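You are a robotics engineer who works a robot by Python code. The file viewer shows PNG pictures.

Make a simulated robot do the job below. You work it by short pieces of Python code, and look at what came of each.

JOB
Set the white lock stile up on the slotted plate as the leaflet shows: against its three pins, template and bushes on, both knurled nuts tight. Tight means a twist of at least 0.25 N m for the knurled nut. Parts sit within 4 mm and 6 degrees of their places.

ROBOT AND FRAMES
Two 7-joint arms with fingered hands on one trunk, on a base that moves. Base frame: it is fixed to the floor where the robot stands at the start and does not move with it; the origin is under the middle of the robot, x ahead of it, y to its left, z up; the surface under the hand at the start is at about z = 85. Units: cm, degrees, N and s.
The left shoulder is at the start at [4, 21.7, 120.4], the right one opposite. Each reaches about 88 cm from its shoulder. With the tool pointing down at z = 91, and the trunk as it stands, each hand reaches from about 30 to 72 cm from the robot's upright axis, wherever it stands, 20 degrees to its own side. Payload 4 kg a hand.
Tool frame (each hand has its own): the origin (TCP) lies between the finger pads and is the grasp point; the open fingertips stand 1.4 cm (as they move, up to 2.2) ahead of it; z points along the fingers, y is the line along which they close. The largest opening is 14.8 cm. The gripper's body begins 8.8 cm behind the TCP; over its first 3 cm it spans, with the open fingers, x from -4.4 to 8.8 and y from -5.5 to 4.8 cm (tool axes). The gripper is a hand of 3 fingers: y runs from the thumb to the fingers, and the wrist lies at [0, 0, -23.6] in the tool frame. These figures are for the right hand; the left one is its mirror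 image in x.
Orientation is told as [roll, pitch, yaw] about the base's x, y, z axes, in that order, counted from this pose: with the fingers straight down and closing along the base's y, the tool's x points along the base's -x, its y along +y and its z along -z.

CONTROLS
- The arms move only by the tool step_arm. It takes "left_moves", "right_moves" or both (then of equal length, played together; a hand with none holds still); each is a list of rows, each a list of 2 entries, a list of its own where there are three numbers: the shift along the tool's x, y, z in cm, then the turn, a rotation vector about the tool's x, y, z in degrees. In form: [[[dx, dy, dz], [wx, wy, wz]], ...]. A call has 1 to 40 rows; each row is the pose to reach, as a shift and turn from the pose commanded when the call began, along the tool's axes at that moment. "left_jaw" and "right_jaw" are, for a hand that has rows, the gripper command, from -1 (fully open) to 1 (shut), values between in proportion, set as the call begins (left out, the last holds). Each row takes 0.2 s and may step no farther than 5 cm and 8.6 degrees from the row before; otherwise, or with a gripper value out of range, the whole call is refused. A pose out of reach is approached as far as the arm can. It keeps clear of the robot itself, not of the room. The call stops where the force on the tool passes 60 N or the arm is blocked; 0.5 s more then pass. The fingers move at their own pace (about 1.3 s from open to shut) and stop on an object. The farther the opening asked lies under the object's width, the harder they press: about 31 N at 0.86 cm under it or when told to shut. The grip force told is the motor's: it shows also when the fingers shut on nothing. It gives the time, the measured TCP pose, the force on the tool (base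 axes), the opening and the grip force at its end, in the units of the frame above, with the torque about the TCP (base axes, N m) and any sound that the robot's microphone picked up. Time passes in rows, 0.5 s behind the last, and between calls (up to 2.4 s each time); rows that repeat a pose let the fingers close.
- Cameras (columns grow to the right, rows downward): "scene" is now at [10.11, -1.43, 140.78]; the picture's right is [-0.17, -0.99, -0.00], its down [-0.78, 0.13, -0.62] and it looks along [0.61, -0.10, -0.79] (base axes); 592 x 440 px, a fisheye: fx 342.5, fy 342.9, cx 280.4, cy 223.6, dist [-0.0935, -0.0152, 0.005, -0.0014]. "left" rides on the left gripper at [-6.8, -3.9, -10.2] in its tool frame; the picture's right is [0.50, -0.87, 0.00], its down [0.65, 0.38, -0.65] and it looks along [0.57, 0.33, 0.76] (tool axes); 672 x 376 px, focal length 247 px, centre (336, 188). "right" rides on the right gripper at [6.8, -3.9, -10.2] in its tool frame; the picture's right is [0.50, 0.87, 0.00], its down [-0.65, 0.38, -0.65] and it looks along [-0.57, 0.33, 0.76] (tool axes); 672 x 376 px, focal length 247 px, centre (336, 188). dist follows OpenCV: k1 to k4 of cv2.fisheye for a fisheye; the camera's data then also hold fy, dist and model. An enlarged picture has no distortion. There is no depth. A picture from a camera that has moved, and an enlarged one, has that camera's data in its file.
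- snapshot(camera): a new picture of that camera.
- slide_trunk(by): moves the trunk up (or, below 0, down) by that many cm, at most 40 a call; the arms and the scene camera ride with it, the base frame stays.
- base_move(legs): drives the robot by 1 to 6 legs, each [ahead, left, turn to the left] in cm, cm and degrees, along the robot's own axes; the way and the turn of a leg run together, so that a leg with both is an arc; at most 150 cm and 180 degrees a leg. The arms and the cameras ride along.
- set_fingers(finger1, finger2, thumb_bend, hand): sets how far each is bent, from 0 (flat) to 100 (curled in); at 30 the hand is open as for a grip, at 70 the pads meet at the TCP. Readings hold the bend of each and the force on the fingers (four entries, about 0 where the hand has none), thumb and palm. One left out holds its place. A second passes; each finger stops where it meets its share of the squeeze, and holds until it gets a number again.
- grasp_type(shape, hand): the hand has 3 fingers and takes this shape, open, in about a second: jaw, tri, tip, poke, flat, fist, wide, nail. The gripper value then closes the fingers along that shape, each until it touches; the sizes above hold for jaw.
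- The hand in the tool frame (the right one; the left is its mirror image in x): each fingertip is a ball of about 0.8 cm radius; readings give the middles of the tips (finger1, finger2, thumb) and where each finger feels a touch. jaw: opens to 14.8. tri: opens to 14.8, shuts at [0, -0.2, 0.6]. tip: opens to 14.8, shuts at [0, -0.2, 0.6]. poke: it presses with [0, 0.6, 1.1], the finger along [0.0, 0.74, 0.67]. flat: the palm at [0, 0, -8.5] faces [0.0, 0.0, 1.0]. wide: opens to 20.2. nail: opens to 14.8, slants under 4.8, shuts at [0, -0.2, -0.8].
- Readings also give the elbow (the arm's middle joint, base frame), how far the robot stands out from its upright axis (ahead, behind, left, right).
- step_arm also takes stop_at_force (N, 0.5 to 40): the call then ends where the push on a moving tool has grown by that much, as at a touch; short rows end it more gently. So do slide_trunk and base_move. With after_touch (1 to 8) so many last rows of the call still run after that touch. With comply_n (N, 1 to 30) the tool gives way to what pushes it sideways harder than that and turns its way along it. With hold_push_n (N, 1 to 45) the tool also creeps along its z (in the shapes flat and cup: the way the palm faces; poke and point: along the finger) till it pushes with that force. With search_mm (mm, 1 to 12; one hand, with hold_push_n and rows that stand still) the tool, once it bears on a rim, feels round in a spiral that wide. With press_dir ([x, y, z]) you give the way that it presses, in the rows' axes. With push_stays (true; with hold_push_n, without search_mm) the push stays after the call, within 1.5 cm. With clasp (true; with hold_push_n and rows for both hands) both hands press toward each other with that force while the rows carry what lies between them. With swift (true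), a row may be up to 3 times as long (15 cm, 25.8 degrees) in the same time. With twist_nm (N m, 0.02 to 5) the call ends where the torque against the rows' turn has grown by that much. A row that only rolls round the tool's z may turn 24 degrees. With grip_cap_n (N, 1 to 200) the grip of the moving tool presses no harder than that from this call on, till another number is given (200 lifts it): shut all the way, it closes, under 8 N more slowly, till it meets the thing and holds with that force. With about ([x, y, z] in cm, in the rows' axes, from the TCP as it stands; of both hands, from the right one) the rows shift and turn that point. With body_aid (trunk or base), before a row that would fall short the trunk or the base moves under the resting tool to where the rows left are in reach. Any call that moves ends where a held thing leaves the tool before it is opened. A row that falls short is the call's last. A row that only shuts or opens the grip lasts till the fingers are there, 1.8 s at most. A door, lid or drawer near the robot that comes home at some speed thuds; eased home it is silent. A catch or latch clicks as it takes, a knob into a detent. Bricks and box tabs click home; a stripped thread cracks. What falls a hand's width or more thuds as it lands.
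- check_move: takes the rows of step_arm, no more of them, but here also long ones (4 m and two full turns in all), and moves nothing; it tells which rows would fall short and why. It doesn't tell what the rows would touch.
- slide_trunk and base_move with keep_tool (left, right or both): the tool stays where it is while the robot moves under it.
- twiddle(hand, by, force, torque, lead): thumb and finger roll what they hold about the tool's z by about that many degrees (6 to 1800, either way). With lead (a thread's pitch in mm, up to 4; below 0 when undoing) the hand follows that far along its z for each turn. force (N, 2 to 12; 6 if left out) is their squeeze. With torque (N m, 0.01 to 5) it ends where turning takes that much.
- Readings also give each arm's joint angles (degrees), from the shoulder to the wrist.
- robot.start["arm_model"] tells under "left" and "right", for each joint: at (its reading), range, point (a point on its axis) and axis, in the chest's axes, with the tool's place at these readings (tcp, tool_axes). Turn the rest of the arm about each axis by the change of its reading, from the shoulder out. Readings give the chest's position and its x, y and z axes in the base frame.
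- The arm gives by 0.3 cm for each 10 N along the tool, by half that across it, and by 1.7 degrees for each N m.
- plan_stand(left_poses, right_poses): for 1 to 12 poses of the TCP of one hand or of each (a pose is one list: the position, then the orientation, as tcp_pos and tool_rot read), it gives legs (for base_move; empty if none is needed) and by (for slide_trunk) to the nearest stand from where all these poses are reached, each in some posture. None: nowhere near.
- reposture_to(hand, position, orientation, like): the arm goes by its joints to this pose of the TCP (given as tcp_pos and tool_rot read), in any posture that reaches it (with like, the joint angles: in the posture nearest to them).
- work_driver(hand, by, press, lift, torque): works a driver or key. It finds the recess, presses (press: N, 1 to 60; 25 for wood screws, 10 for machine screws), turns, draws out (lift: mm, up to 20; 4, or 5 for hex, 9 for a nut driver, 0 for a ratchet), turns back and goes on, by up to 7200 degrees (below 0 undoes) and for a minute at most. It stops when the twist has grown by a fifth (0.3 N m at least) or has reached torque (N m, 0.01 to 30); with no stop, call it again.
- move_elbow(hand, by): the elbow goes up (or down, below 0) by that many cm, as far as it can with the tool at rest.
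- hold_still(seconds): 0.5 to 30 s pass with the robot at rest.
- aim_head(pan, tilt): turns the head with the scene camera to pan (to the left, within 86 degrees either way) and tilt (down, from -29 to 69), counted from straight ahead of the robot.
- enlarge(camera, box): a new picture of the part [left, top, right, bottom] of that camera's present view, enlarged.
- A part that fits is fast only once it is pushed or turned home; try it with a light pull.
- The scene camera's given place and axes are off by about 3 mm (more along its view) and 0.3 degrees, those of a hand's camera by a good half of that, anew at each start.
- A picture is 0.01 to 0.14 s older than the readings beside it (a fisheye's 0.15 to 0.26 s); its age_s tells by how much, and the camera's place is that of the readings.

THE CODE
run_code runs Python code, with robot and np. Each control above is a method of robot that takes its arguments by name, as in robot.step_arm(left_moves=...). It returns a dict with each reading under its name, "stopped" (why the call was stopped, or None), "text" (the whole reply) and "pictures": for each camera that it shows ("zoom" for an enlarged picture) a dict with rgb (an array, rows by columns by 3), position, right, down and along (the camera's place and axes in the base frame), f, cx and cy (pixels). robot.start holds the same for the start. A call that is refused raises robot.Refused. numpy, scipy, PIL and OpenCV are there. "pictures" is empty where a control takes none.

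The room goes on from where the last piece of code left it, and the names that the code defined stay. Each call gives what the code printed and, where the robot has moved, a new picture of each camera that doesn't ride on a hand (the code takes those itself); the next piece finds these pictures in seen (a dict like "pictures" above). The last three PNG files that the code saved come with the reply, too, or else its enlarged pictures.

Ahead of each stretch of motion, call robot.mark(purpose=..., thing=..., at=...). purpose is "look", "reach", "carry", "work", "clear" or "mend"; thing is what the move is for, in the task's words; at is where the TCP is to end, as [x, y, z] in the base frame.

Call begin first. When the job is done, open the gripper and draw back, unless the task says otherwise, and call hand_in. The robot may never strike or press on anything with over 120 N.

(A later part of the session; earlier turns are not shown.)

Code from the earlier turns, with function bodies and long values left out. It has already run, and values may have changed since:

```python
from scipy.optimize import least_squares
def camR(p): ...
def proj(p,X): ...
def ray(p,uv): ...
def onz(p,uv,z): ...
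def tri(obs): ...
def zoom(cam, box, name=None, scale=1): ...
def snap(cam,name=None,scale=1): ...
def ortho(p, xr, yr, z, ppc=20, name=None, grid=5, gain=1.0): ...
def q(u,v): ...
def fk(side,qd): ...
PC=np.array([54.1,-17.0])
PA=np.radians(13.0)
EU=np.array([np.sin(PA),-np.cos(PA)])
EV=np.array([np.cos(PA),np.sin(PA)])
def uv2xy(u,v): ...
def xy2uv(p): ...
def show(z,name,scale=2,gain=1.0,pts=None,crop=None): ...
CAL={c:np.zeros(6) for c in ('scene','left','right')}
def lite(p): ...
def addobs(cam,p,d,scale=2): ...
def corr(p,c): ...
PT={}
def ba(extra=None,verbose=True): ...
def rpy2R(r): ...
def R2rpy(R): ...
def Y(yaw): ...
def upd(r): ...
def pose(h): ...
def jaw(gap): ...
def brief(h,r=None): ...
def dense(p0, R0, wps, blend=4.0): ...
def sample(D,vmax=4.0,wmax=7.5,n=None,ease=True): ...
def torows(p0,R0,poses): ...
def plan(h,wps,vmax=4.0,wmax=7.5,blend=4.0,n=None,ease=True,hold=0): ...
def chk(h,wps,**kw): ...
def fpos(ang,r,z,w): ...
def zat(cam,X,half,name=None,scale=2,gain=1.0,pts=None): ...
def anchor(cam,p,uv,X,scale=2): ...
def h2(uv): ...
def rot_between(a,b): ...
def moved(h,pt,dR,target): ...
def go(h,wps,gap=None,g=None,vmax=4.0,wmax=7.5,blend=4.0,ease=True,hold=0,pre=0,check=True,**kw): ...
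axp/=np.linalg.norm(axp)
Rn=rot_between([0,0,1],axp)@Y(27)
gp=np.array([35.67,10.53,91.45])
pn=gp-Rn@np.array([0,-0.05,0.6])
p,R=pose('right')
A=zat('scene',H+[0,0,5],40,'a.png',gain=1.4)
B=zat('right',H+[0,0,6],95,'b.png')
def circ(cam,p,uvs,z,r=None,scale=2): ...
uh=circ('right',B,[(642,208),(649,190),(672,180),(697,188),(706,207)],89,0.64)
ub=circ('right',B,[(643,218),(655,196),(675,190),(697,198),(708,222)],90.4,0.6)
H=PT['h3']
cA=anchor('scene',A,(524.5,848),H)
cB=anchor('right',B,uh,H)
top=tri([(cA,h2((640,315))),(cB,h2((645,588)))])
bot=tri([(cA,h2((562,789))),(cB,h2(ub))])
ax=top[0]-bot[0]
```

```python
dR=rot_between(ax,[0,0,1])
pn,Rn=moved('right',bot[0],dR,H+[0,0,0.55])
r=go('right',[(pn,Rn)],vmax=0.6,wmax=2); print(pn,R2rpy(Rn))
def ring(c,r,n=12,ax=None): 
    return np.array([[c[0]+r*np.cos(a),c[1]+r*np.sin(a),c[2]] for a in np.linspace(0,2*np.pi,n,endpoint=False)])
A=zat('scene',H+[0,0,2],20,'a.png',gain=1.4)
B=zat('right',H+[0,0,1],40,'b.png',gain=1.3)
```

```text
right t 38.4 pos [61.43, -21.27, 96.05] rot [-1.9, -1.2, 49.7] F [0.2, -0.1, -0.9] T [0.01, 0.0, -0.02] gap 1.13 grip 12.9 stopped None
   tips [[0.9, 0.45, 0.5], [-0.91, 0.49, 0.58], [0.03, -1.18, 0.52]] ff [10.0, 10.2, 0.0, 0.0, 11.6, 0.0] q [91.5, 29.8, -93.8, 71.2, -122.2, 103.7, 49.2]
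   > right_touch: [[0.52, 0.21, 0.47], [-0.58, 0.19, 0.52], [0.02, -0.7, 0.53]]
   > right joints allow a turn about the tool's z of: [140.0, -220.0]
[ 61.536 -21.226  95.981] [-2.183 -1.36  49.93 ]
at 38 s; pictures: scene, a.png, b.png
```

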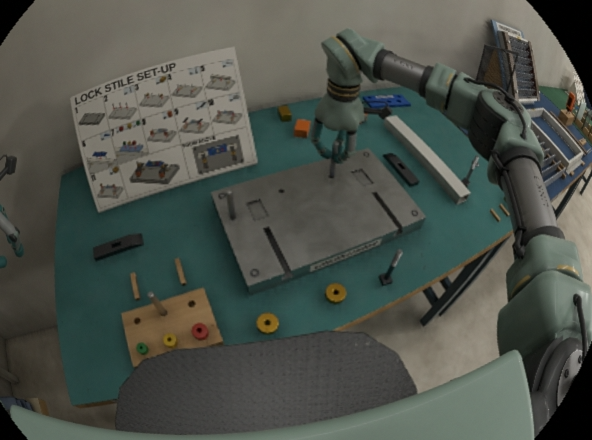

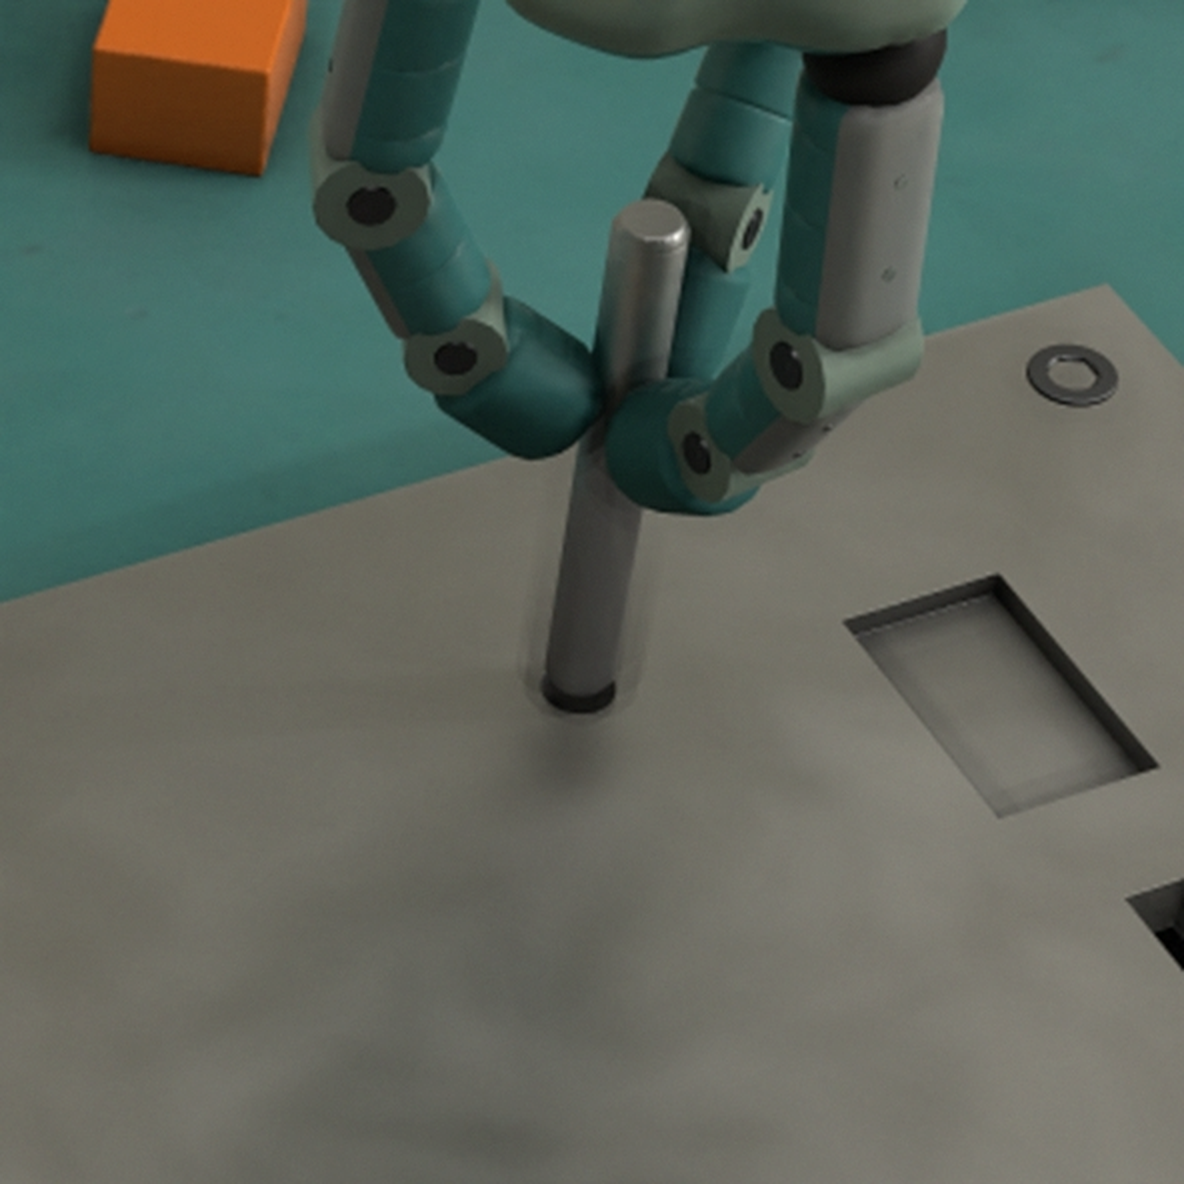

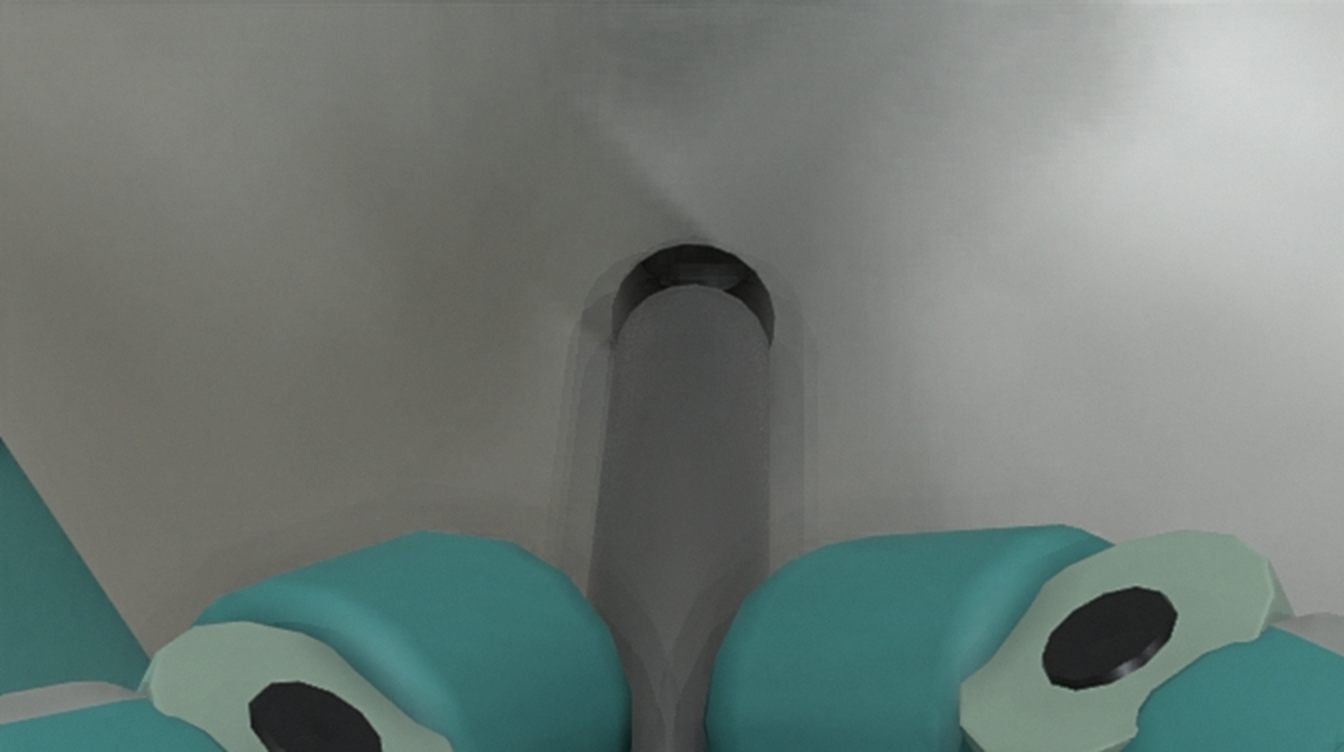

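```python
p,R=pose('right')
r=go('right',[(p+[0.02,0.02,-3.0],None)],vmax=0.4,ease=False,stop_at_force=5)
A=zat('scene',H+[0,0,2],40,'a.png',gain=1.4)
```

```text
right t 40.7 pos [61.6, -21.09, 93.72] rot [-1.9, -1.2, 49.8] F [-0.5, -0.3, 2.5] T [-0.02, 0.01, 0.02] gap 1.21 grip 13.6 stopped stopped in row 8 (right hand): the force on the tool changed by as much as was asked; the commanded pose now lies on the row's line, as far along as the tool got
   tips [[0.92, 0.41, 0.41], [-0.91, 0.49, 0.58], [0.03, -1.18, 0.52]] ff [11.3, 11.0, 0.0, 0.1, 13.3, 0.1] q [89.0, 29.5, -93.7, 70.5, -122.7, 101.4, 50.0]
   > right_touch: [[0.49, 0.14, 0.53], [-0.55, 0.12, 0.48], [0.0, -0.76, 0.58]]
   > right joints allow a turn about the tool's z of: [140.0, -220.0]
   > stopped in row 8 (right hand): the force on the tool changed by as much as was asked; the commanded pose now lies on the row's line, as far along as the tool got
at 41 s; pictures: scene, a.png
```

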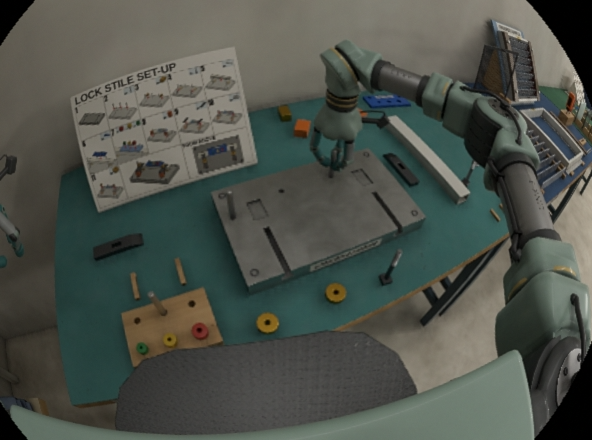

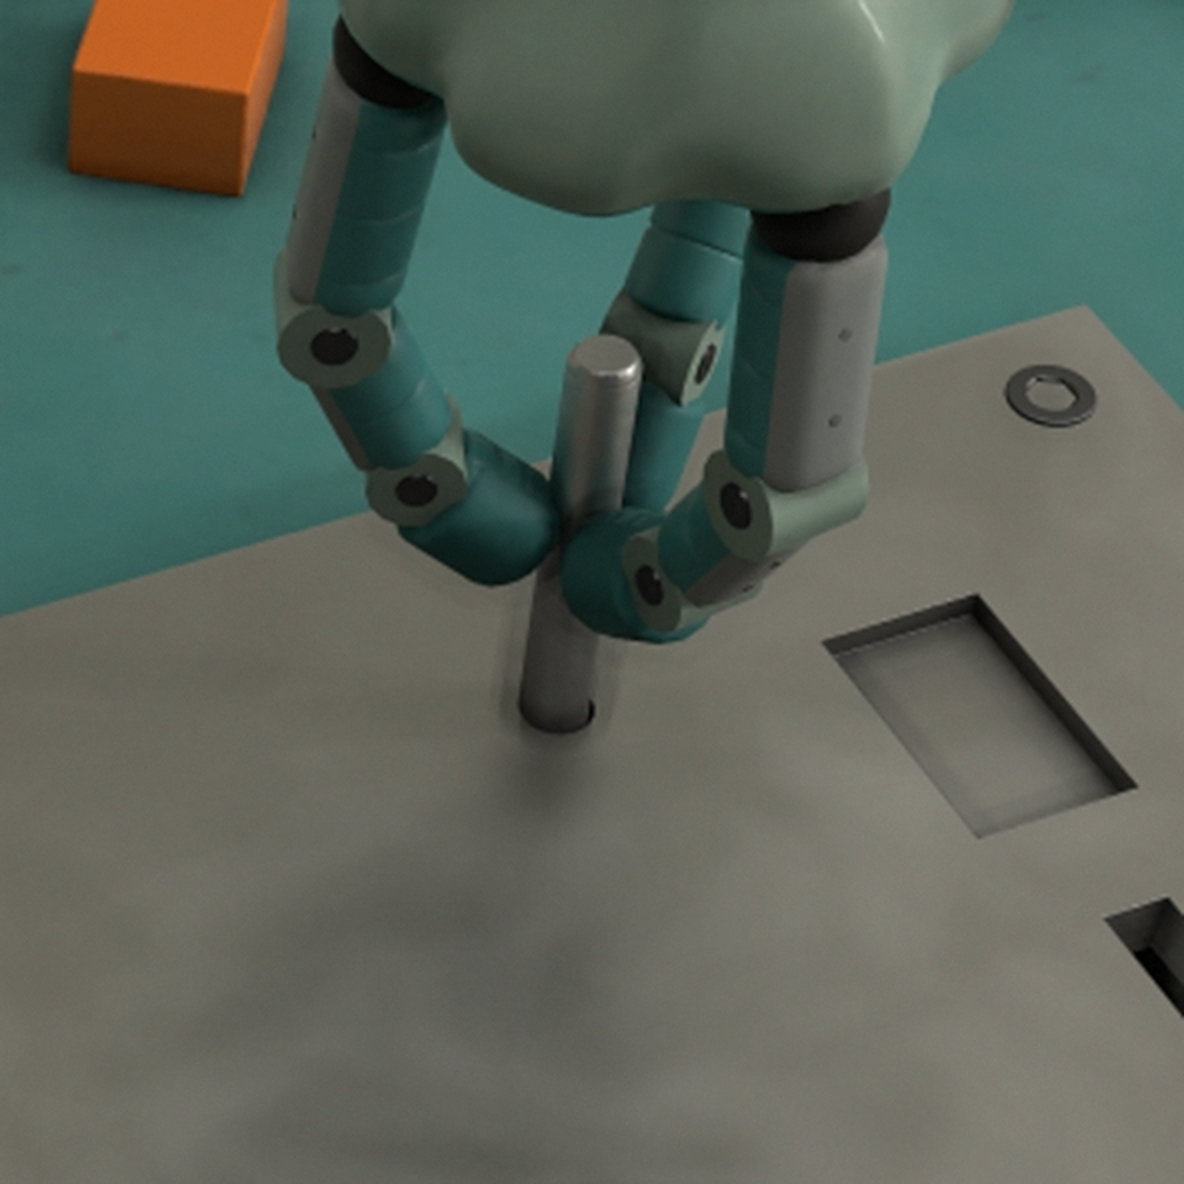

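```python
P2=PT['p2t']; print(P2)
robot.mark(purpose="clear",thing="second pin",at=[61.6,-21.1,102])
p,R=pose('right')
r=go('right',[(p+[0,0,6.0],None)],gap=3.4,pre=1,vmax=3)
robot.mark(purpose="reach",thing="third pin",at=[P2[0],P2[1],92.1])
r=go('right',[([55,-15,103],Y(48)),([P2[0],P2[1],103],Y(42)),([P2[0],P2[1],97.0],None)])
B=zat('right',P2-[0,0,3],100,'b.png')
A=zat('scene',[60,-15,93],55,'a.png',gain=1.4)
```

```text
[35.072 15.451 94.795]
right t 43.1 pos [61.58, -21.1, 99.66] rot [-2.1, -1.2, 49.7] F [0.7, -1.0, 0.4] T [0.03, 0.0, 0.02] gap 3.58 grip 0.0 stopped None
   tips [[2.14, 1.21, 0.61], [-2.15, 1.13, 0.57], [-0.01, -2.46, 0.46]] ff [0.1, 0.0, 0.1, 0.0, 0.0, 0.1] q [95.5, 29.6, -94.4, 70.7, -120.9, 107.0, 47.1]
   > right joints allow a turn about the tool's z of: [140.0, -220.0]
right t 46.7 pos [34.99, 15.39, 96.97] rot [0.0, -0.1, 42.1] F [0.2, 0.9, 1.1] T [0.03, 0.0, 0.01] gap 3.58 grip 0.1 stopped None
   tips [[2.14, 1.21, 0.61], [-2.15, 1.13, 0.57], [-0.01, -2.46, 0.46]] ff [0.1, 0.0, 0.0, 0.0, 0.1, 0.0] q [87.4, -10.0, -86.9, 96.7, -130.6, 114.9, 116.3]
   > right joints allow a turn about the tool's z of: [80.0, -300.0]
at 47 s; pictures: scene, b.png, a.png
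```

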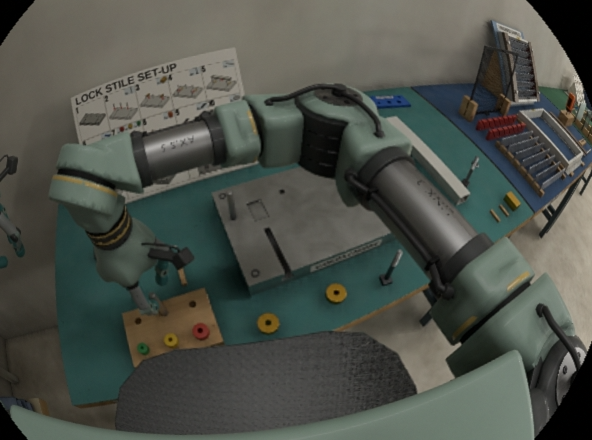

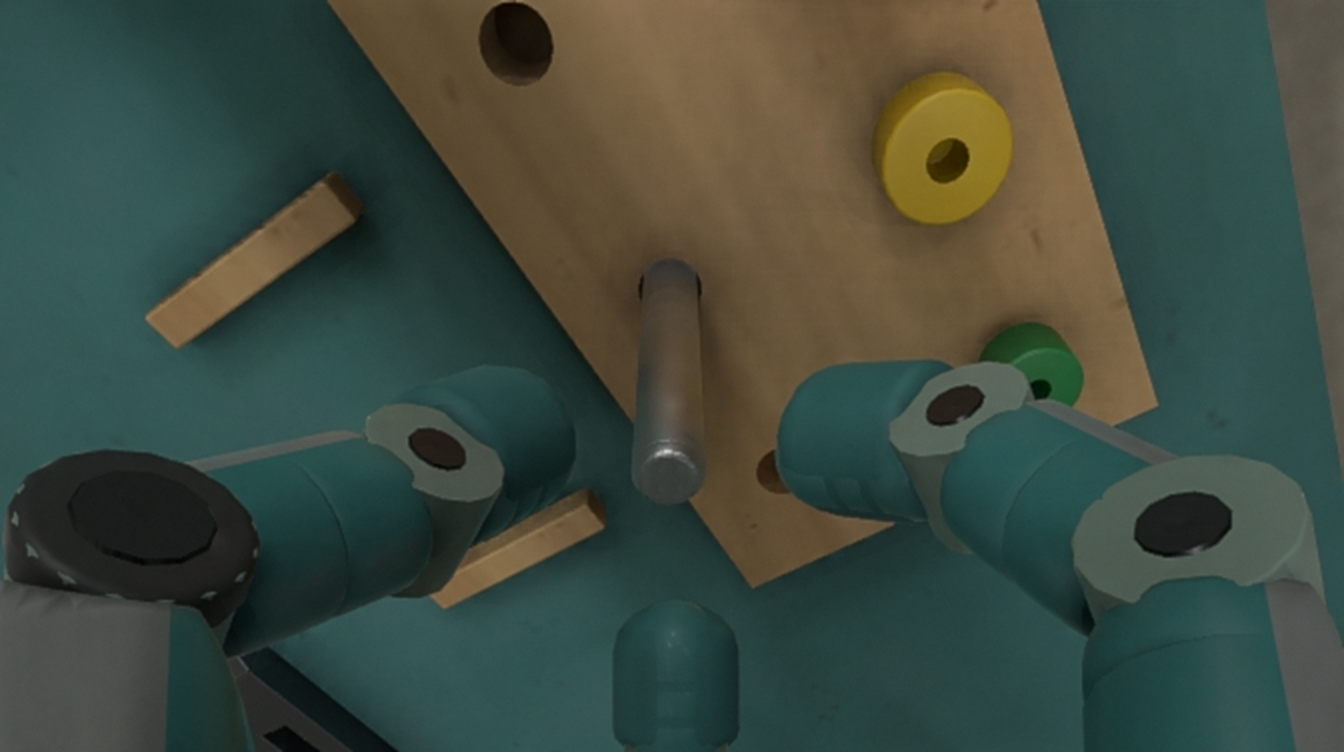

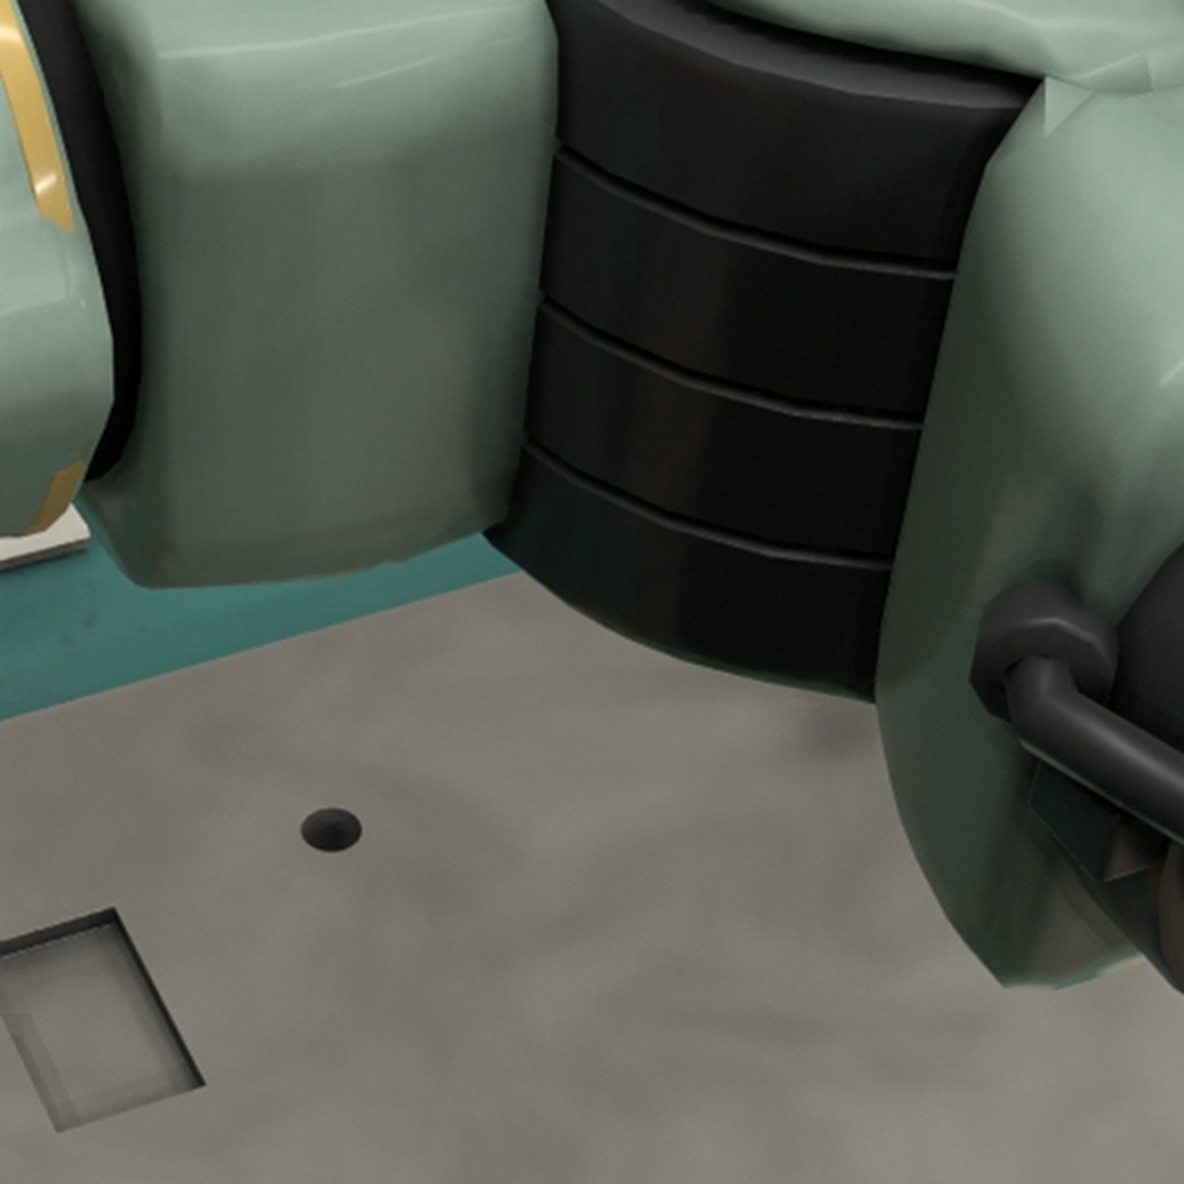

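```python
addobs('right',B,dict(p2t=(668,474),p2b=(670.5,289),p1b=(516,43),bY=(948,160),wNL=(1158,405),wFL=(753,588)))
ba(verbose=False)
cB=corr(B,CAL['right']); t=onz(cB,h2((668,474)),94.83); print(t,PT['p2t'])
Rg=Y(42); g=t-Rg@np.array([0,-0.05,0])
r=go('right',[([g[0],g[1],95],Rg),([g[0],g[1],92.1],None)],vmax=2,blend=1)
r=go('right',[],gap=0.75,pre=2)
B=zoom('right',[220,40,460,260]); show(B,'b.png')
```

```text
[35.16  15.484 94.83 ] [35.088 15.489 94.808]
right t 48.2 pos [35.09, 15.36, 92.08] rot [0.0, -0.1, 42.1] F [0.8, 0.2, 0.4] T [-0.03, 0.02, -0.02] gap 3.58 grip 0.1 stopped None
   tips [[2.14, 1.21, 0.61], [-2.15, 1.13, 0.57], [-0.01, -2.46, 0.46]] ff [0.0, 0.0, 0.0, 0.0, 0.0, 0.0] q [82.3, -9.8, -90.9, 95.8, -133.8, 111.1, 117.5]
   > right joints allow a turn about the tool's z of: [70.0, -300.0]
right t 49.5 pos [34.91, 15.48, 91.96] rot [0.0, -0.1, 42.1] F [1.0, -1.2, 0.6] T [-0.02, 0.03, -0.03] gap 1.32 grip 20.5 stopped None
   tips [[0.93, 0.5, 0.44], [-0.91, 0.58, 0.38], [0.04, -1.18, 0.41]] ff [17.3, 17.5, 0.1, 0.0, 18.0, 0.0] q [82.3, -9.9, -90.9, 95.7, -133.9, 111.0, 117.5]
   > right_mean force: [-0.14, 0.17, -0.01]
   > right_touch: [[0.42, 0.21, 0.39], [-0.5, 0.21, 0.33], [-0.05, -0.7, 0.35]]
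   > right joints allow a turn about the tool's z of: [70.0, -300.0]
at 50 s; pictures: scene, b.png
```

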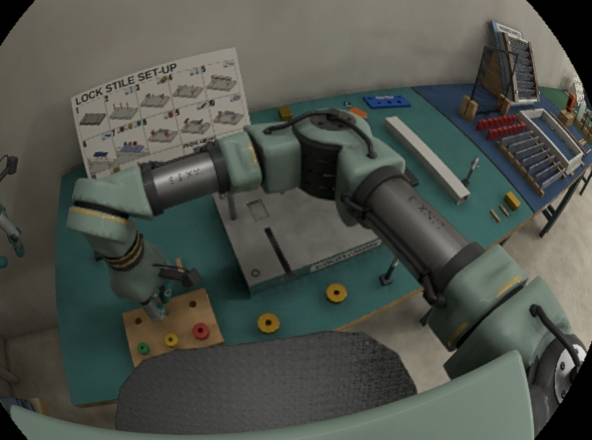

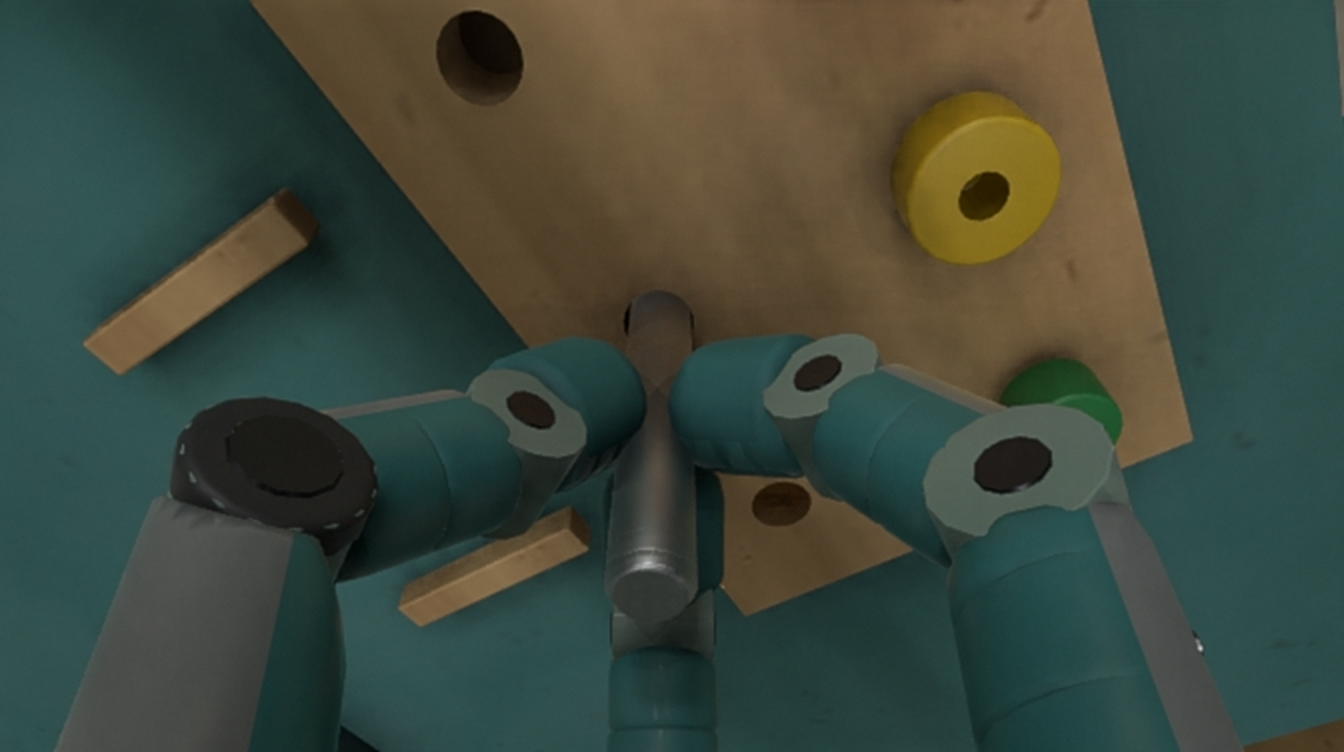

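```python
H=PT['h2']
robot.mark(purpose="carry",thing="third pin",at=[H[0],H[1],93.6])
p,R=pose('right')
r=go('right',[(p+[0,0,7.5],None),([48,-5,100],Y(50)),([H[0],H[1],99.5],Y(55)),([H[0],H[1],96.6],None)],vmax=3.5,blend=3)
A=zat('scene',H+[0,0,5],40,'a.png',gain=1.4)
B=zat('right',H+[0,0,6],95,'b.png',gain=1.2)
```

```text
right t 52.9 pos [59.0, -9.7, 96.82] rot [-0.1, 0.2, 54.8] F [-0.1, -0.9, -2.2] T [0.0, -0.01, 0.0] gap 1.35 grip 20.8 stopped None
   tips [[0.93, 0.5, 0.44], [-0.88, 0.5, 0.38], [0.04, -1.18, 0.41]] ff [16.6, 17.2, 0.1, 0.0, 18.6, 0.1] q [92.7, 18.4, -94.8, 72.1, -120.0, 105.4, 55.3]
   > right_touch: [[0.49, 0.16, 0.4], [-0.51, 0.23, 0.43], [-0.03, -0.68, 0.31]]
   > right joints allow a turn about the tool's z of: [140.0, -230.0]
at 53 s; pictures: scene, a.png, b.png
```

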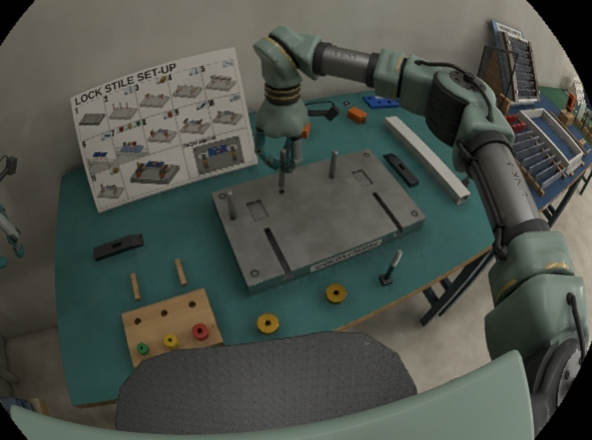

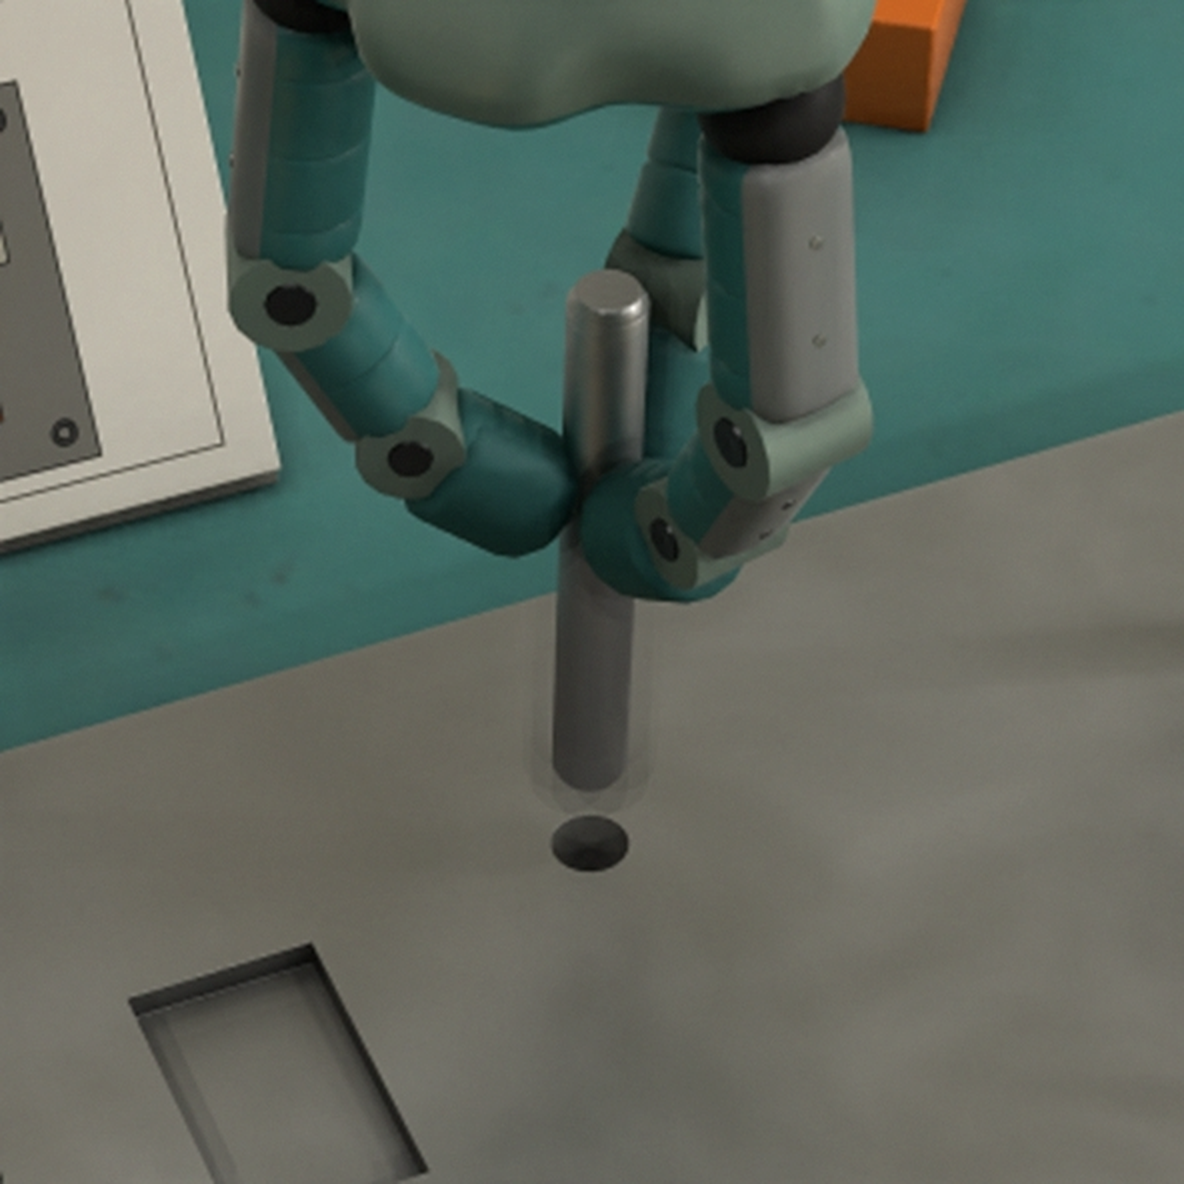

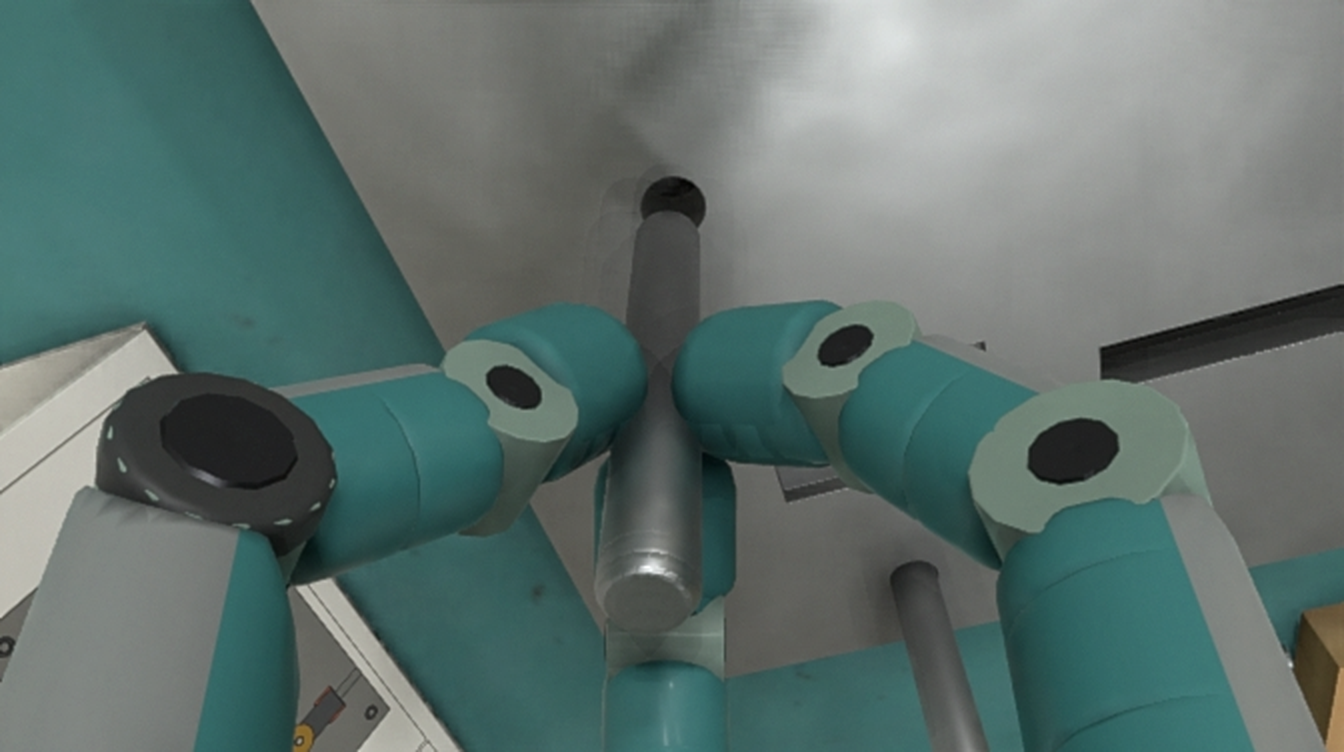

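```python
uh=circ('right',B,[(640,206),(650,185),(674,176),(697,185),(706,207)],89,0.64)
ub=circ('right',B,[(635,240),(645,219),(667,211),(690,219),(700,242)],90.5,0.6)
addobs('scene',A,dict(h2=(590,843),pkL_FL=(128,999),pkL_FR=(312,943),pkL_NR=(429,1170)))
addobs('right',B,dict(h2=uh,slL_R=(1100,347),pkL_FL=(785,503)))
ba(); H=PT['h2']
cA=anchor('scene',A,(590,843),H);cB=anchor('right',B,uh,H)
top=tri([(cA,h2((608,291))),(cB,h2((648,600)))]); bot=tri([(cA,h2((589,764))),(cB,h2(ub))])
print(H,top,bot); ax=top[0]-bot[0]; print(np.linalg.norm(ax),np.degrees(ax[:2]/ax[2]),bot[0]-H)
assert np.linalg.norm((bot[0]-H)[:2])<0.4
dR=rot_between(ax,[0,0,1])
pn,Rn=moved('right',bot[0],dR,H+[0,0,0.6])
r=go('right',[(pn,Rn),(pn-[0,0,3.0],None)],vmax=0.4,wmax=1.5,blend=0.2,ease=False,stop_at_force=5)
A=zat('scene',H+[0,0,2],40,'a.png',gain=1.4)
```

```text
rms 0.04645813466027296 worst [('right', 'wNL', np.float64(0.138)), ('right', 'wFL', np.float64(0.133)), ('right', 'p2b', np.float64(0.132)), ('right', 'wNL', np.float64(0.128))]
scene [ 0.022 -0.221 -0.532 -0.005 -0.068 -0.18 ]
left [ 0.093  0.037  0.645 -0.037  0.101 -0.058]
right [ 0.056 -0.108 -0.132  0.004 -0.155 -0.008]
[58.867 -9.664 88.975] (array([ 59.255, -10.002,  99.859]), [0.137, 0.137]) (array([59.001, -9.704, 90.615]), [0.053, 0.053])
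9.252118182943581 [ 1.574 -1.848] [ 0.134 -0.04   1.641]
right t 55.7 pos [58.81, -9.49, 93.47] rot [-2.3, 0.7, 54.9] F [-0.8, -0.2, 0.7] T [0.0, 0.01, 0.03] gap 1.4 grip 22.7 stopped stopped in row 11 (right hand): the force on the tool changed by as much as was asked; the commanded pose now lies on the row's line, as far along as the tool got
   tips [[0.93, 0.5, 0.44], [-0.88, 0.5, 0.38], [0.04, -1.18, 0.41]] ff [18.7, 18.2, 0.0, 0.0, 20.7, 0.0] q [89.8, 18.0, -95.8, 74.1, -122.9, 102.4, 59.5]
   > right_touch: [[0.53, 0.19, 0.38], [-0.47, 0.18, 0.42], [0.07, -0.7, 0.37]]
   > right joints allow a turn about the tool's z of: [130.0, -230.0]
   > stopped in row 11 (right hand): the force on the tool changed by as much as was asked; the commanded pose now lies on the row's line, as far along as the tool got
at 56 s; pictures: scene, a.png
```

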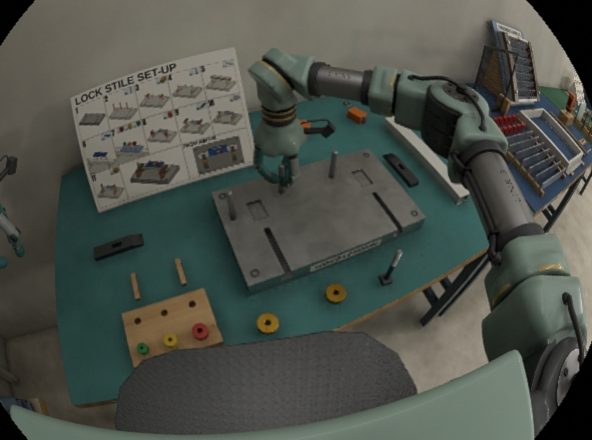

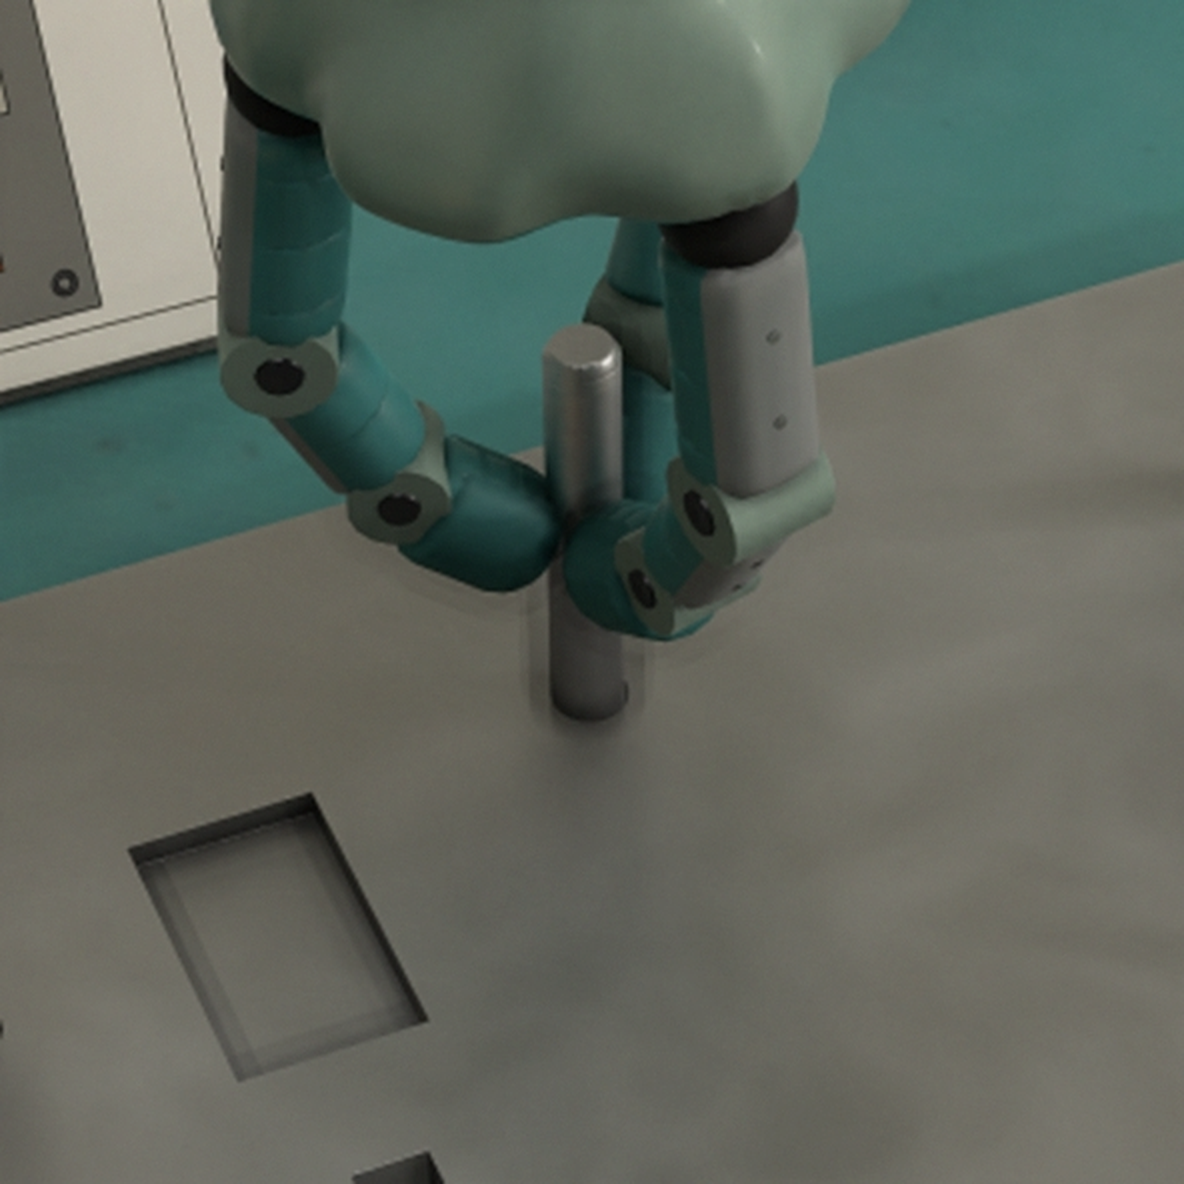

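```python
MOD=dict(sFL=(-18,10),sFR=(18,10),sNL=(-18,-10),sNR=(18,-10),cFL=(-20,12),cFR=(20,12),cNL=(-20,-12),cNR=(20,-12))
def setplate(c,a):
    global PC,PA,EU,EV
    PC=np.array(c,float);PA=a;EU=np.array([np.sin(PA),-np.cos(PA)]); EV=np.array([np.cos(PA),np.sin(PA)])
def f(x):
    setplate(x[:2],x[2]); return np.concatenate([uv2xy(*m)-PT[n][:2] for n,m in MOD.items()])
s=least_squares(f,[54,-17,0.23]); setplate(s.x[:2],s.x[2]); print(PC,np.degrees(PA),np.abs(s.fun).max())
for n,p in PT.items(): print(n,xy2uv(p),p[2].round(2))
Z=zoom("scene",[186,128,250,184]); show(Z,'a.png',2,1.6)
Z2=zoom("scene",[122,148,186,198]); show(Z2,'b.png',2,1.6)
Z3=zoom("scene",[84,128,148,178]); show(Z3,'c.png',2,1.6)
```

```text
[ 54.071 -16.987] 13.308547007541133 0.0692286068034349
bG [-41.539 -17.002] 89.02
bR [-30.528 -17.014] 89.0
bY [-36.012 -16.99 ] 89.0
cFL [-20.019  11.954] 89.0
cFR [20.019 11.96 ] 88.99
cNL [-19.997 -11.987] 88.96
cNR [ 19.989 -12.019] 88.95
cNRb [ 20.048 -11.946] 84.88
h1 [-17.665   3.527] 88.97
h2 [-6.023  6.353] 88.97
h3 [5.996 6.345] 88.98
knot [-28.268 -16.2  ] 87.34
p1b [-30.545 -10.991] 87.32
p1t [-30.518 -11.026] 94.81
p2b [-36.052 -11.01 ] 87.35
p2t [-36.001 -11.014] 94.79
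p3b [-41.517 -11.013] 87.35
p3t [-41.499 -11.008] 94.79
sFL [-18.034  10.012] 88.99
sFR [18.046 10.06 ] 88.98
sNL [-18.024  -9.986] 88.97
sNR [18.02  -9.993] 88.98
wFL [-44.531  -8.521] 87.32
wFR [-27.529  -8.524] 87.32
wNL [-44.505 -19.501] 87.39
wNR [-27.547 -19.518] 87.34
pkL_FL [-14.089   6.067] 88.96
pkL_FR [-10.967   6.052] 88.98
pkL_NL [-14.067   0.965] 88.98
pkL_NR [-10.979   0.955] 89.0
slL_L [-13.15   -1.387] 88.96
slL_R [-11.928  -1.389] 88.96
at 56 s; pictures: a.png, b.png, c.png
```

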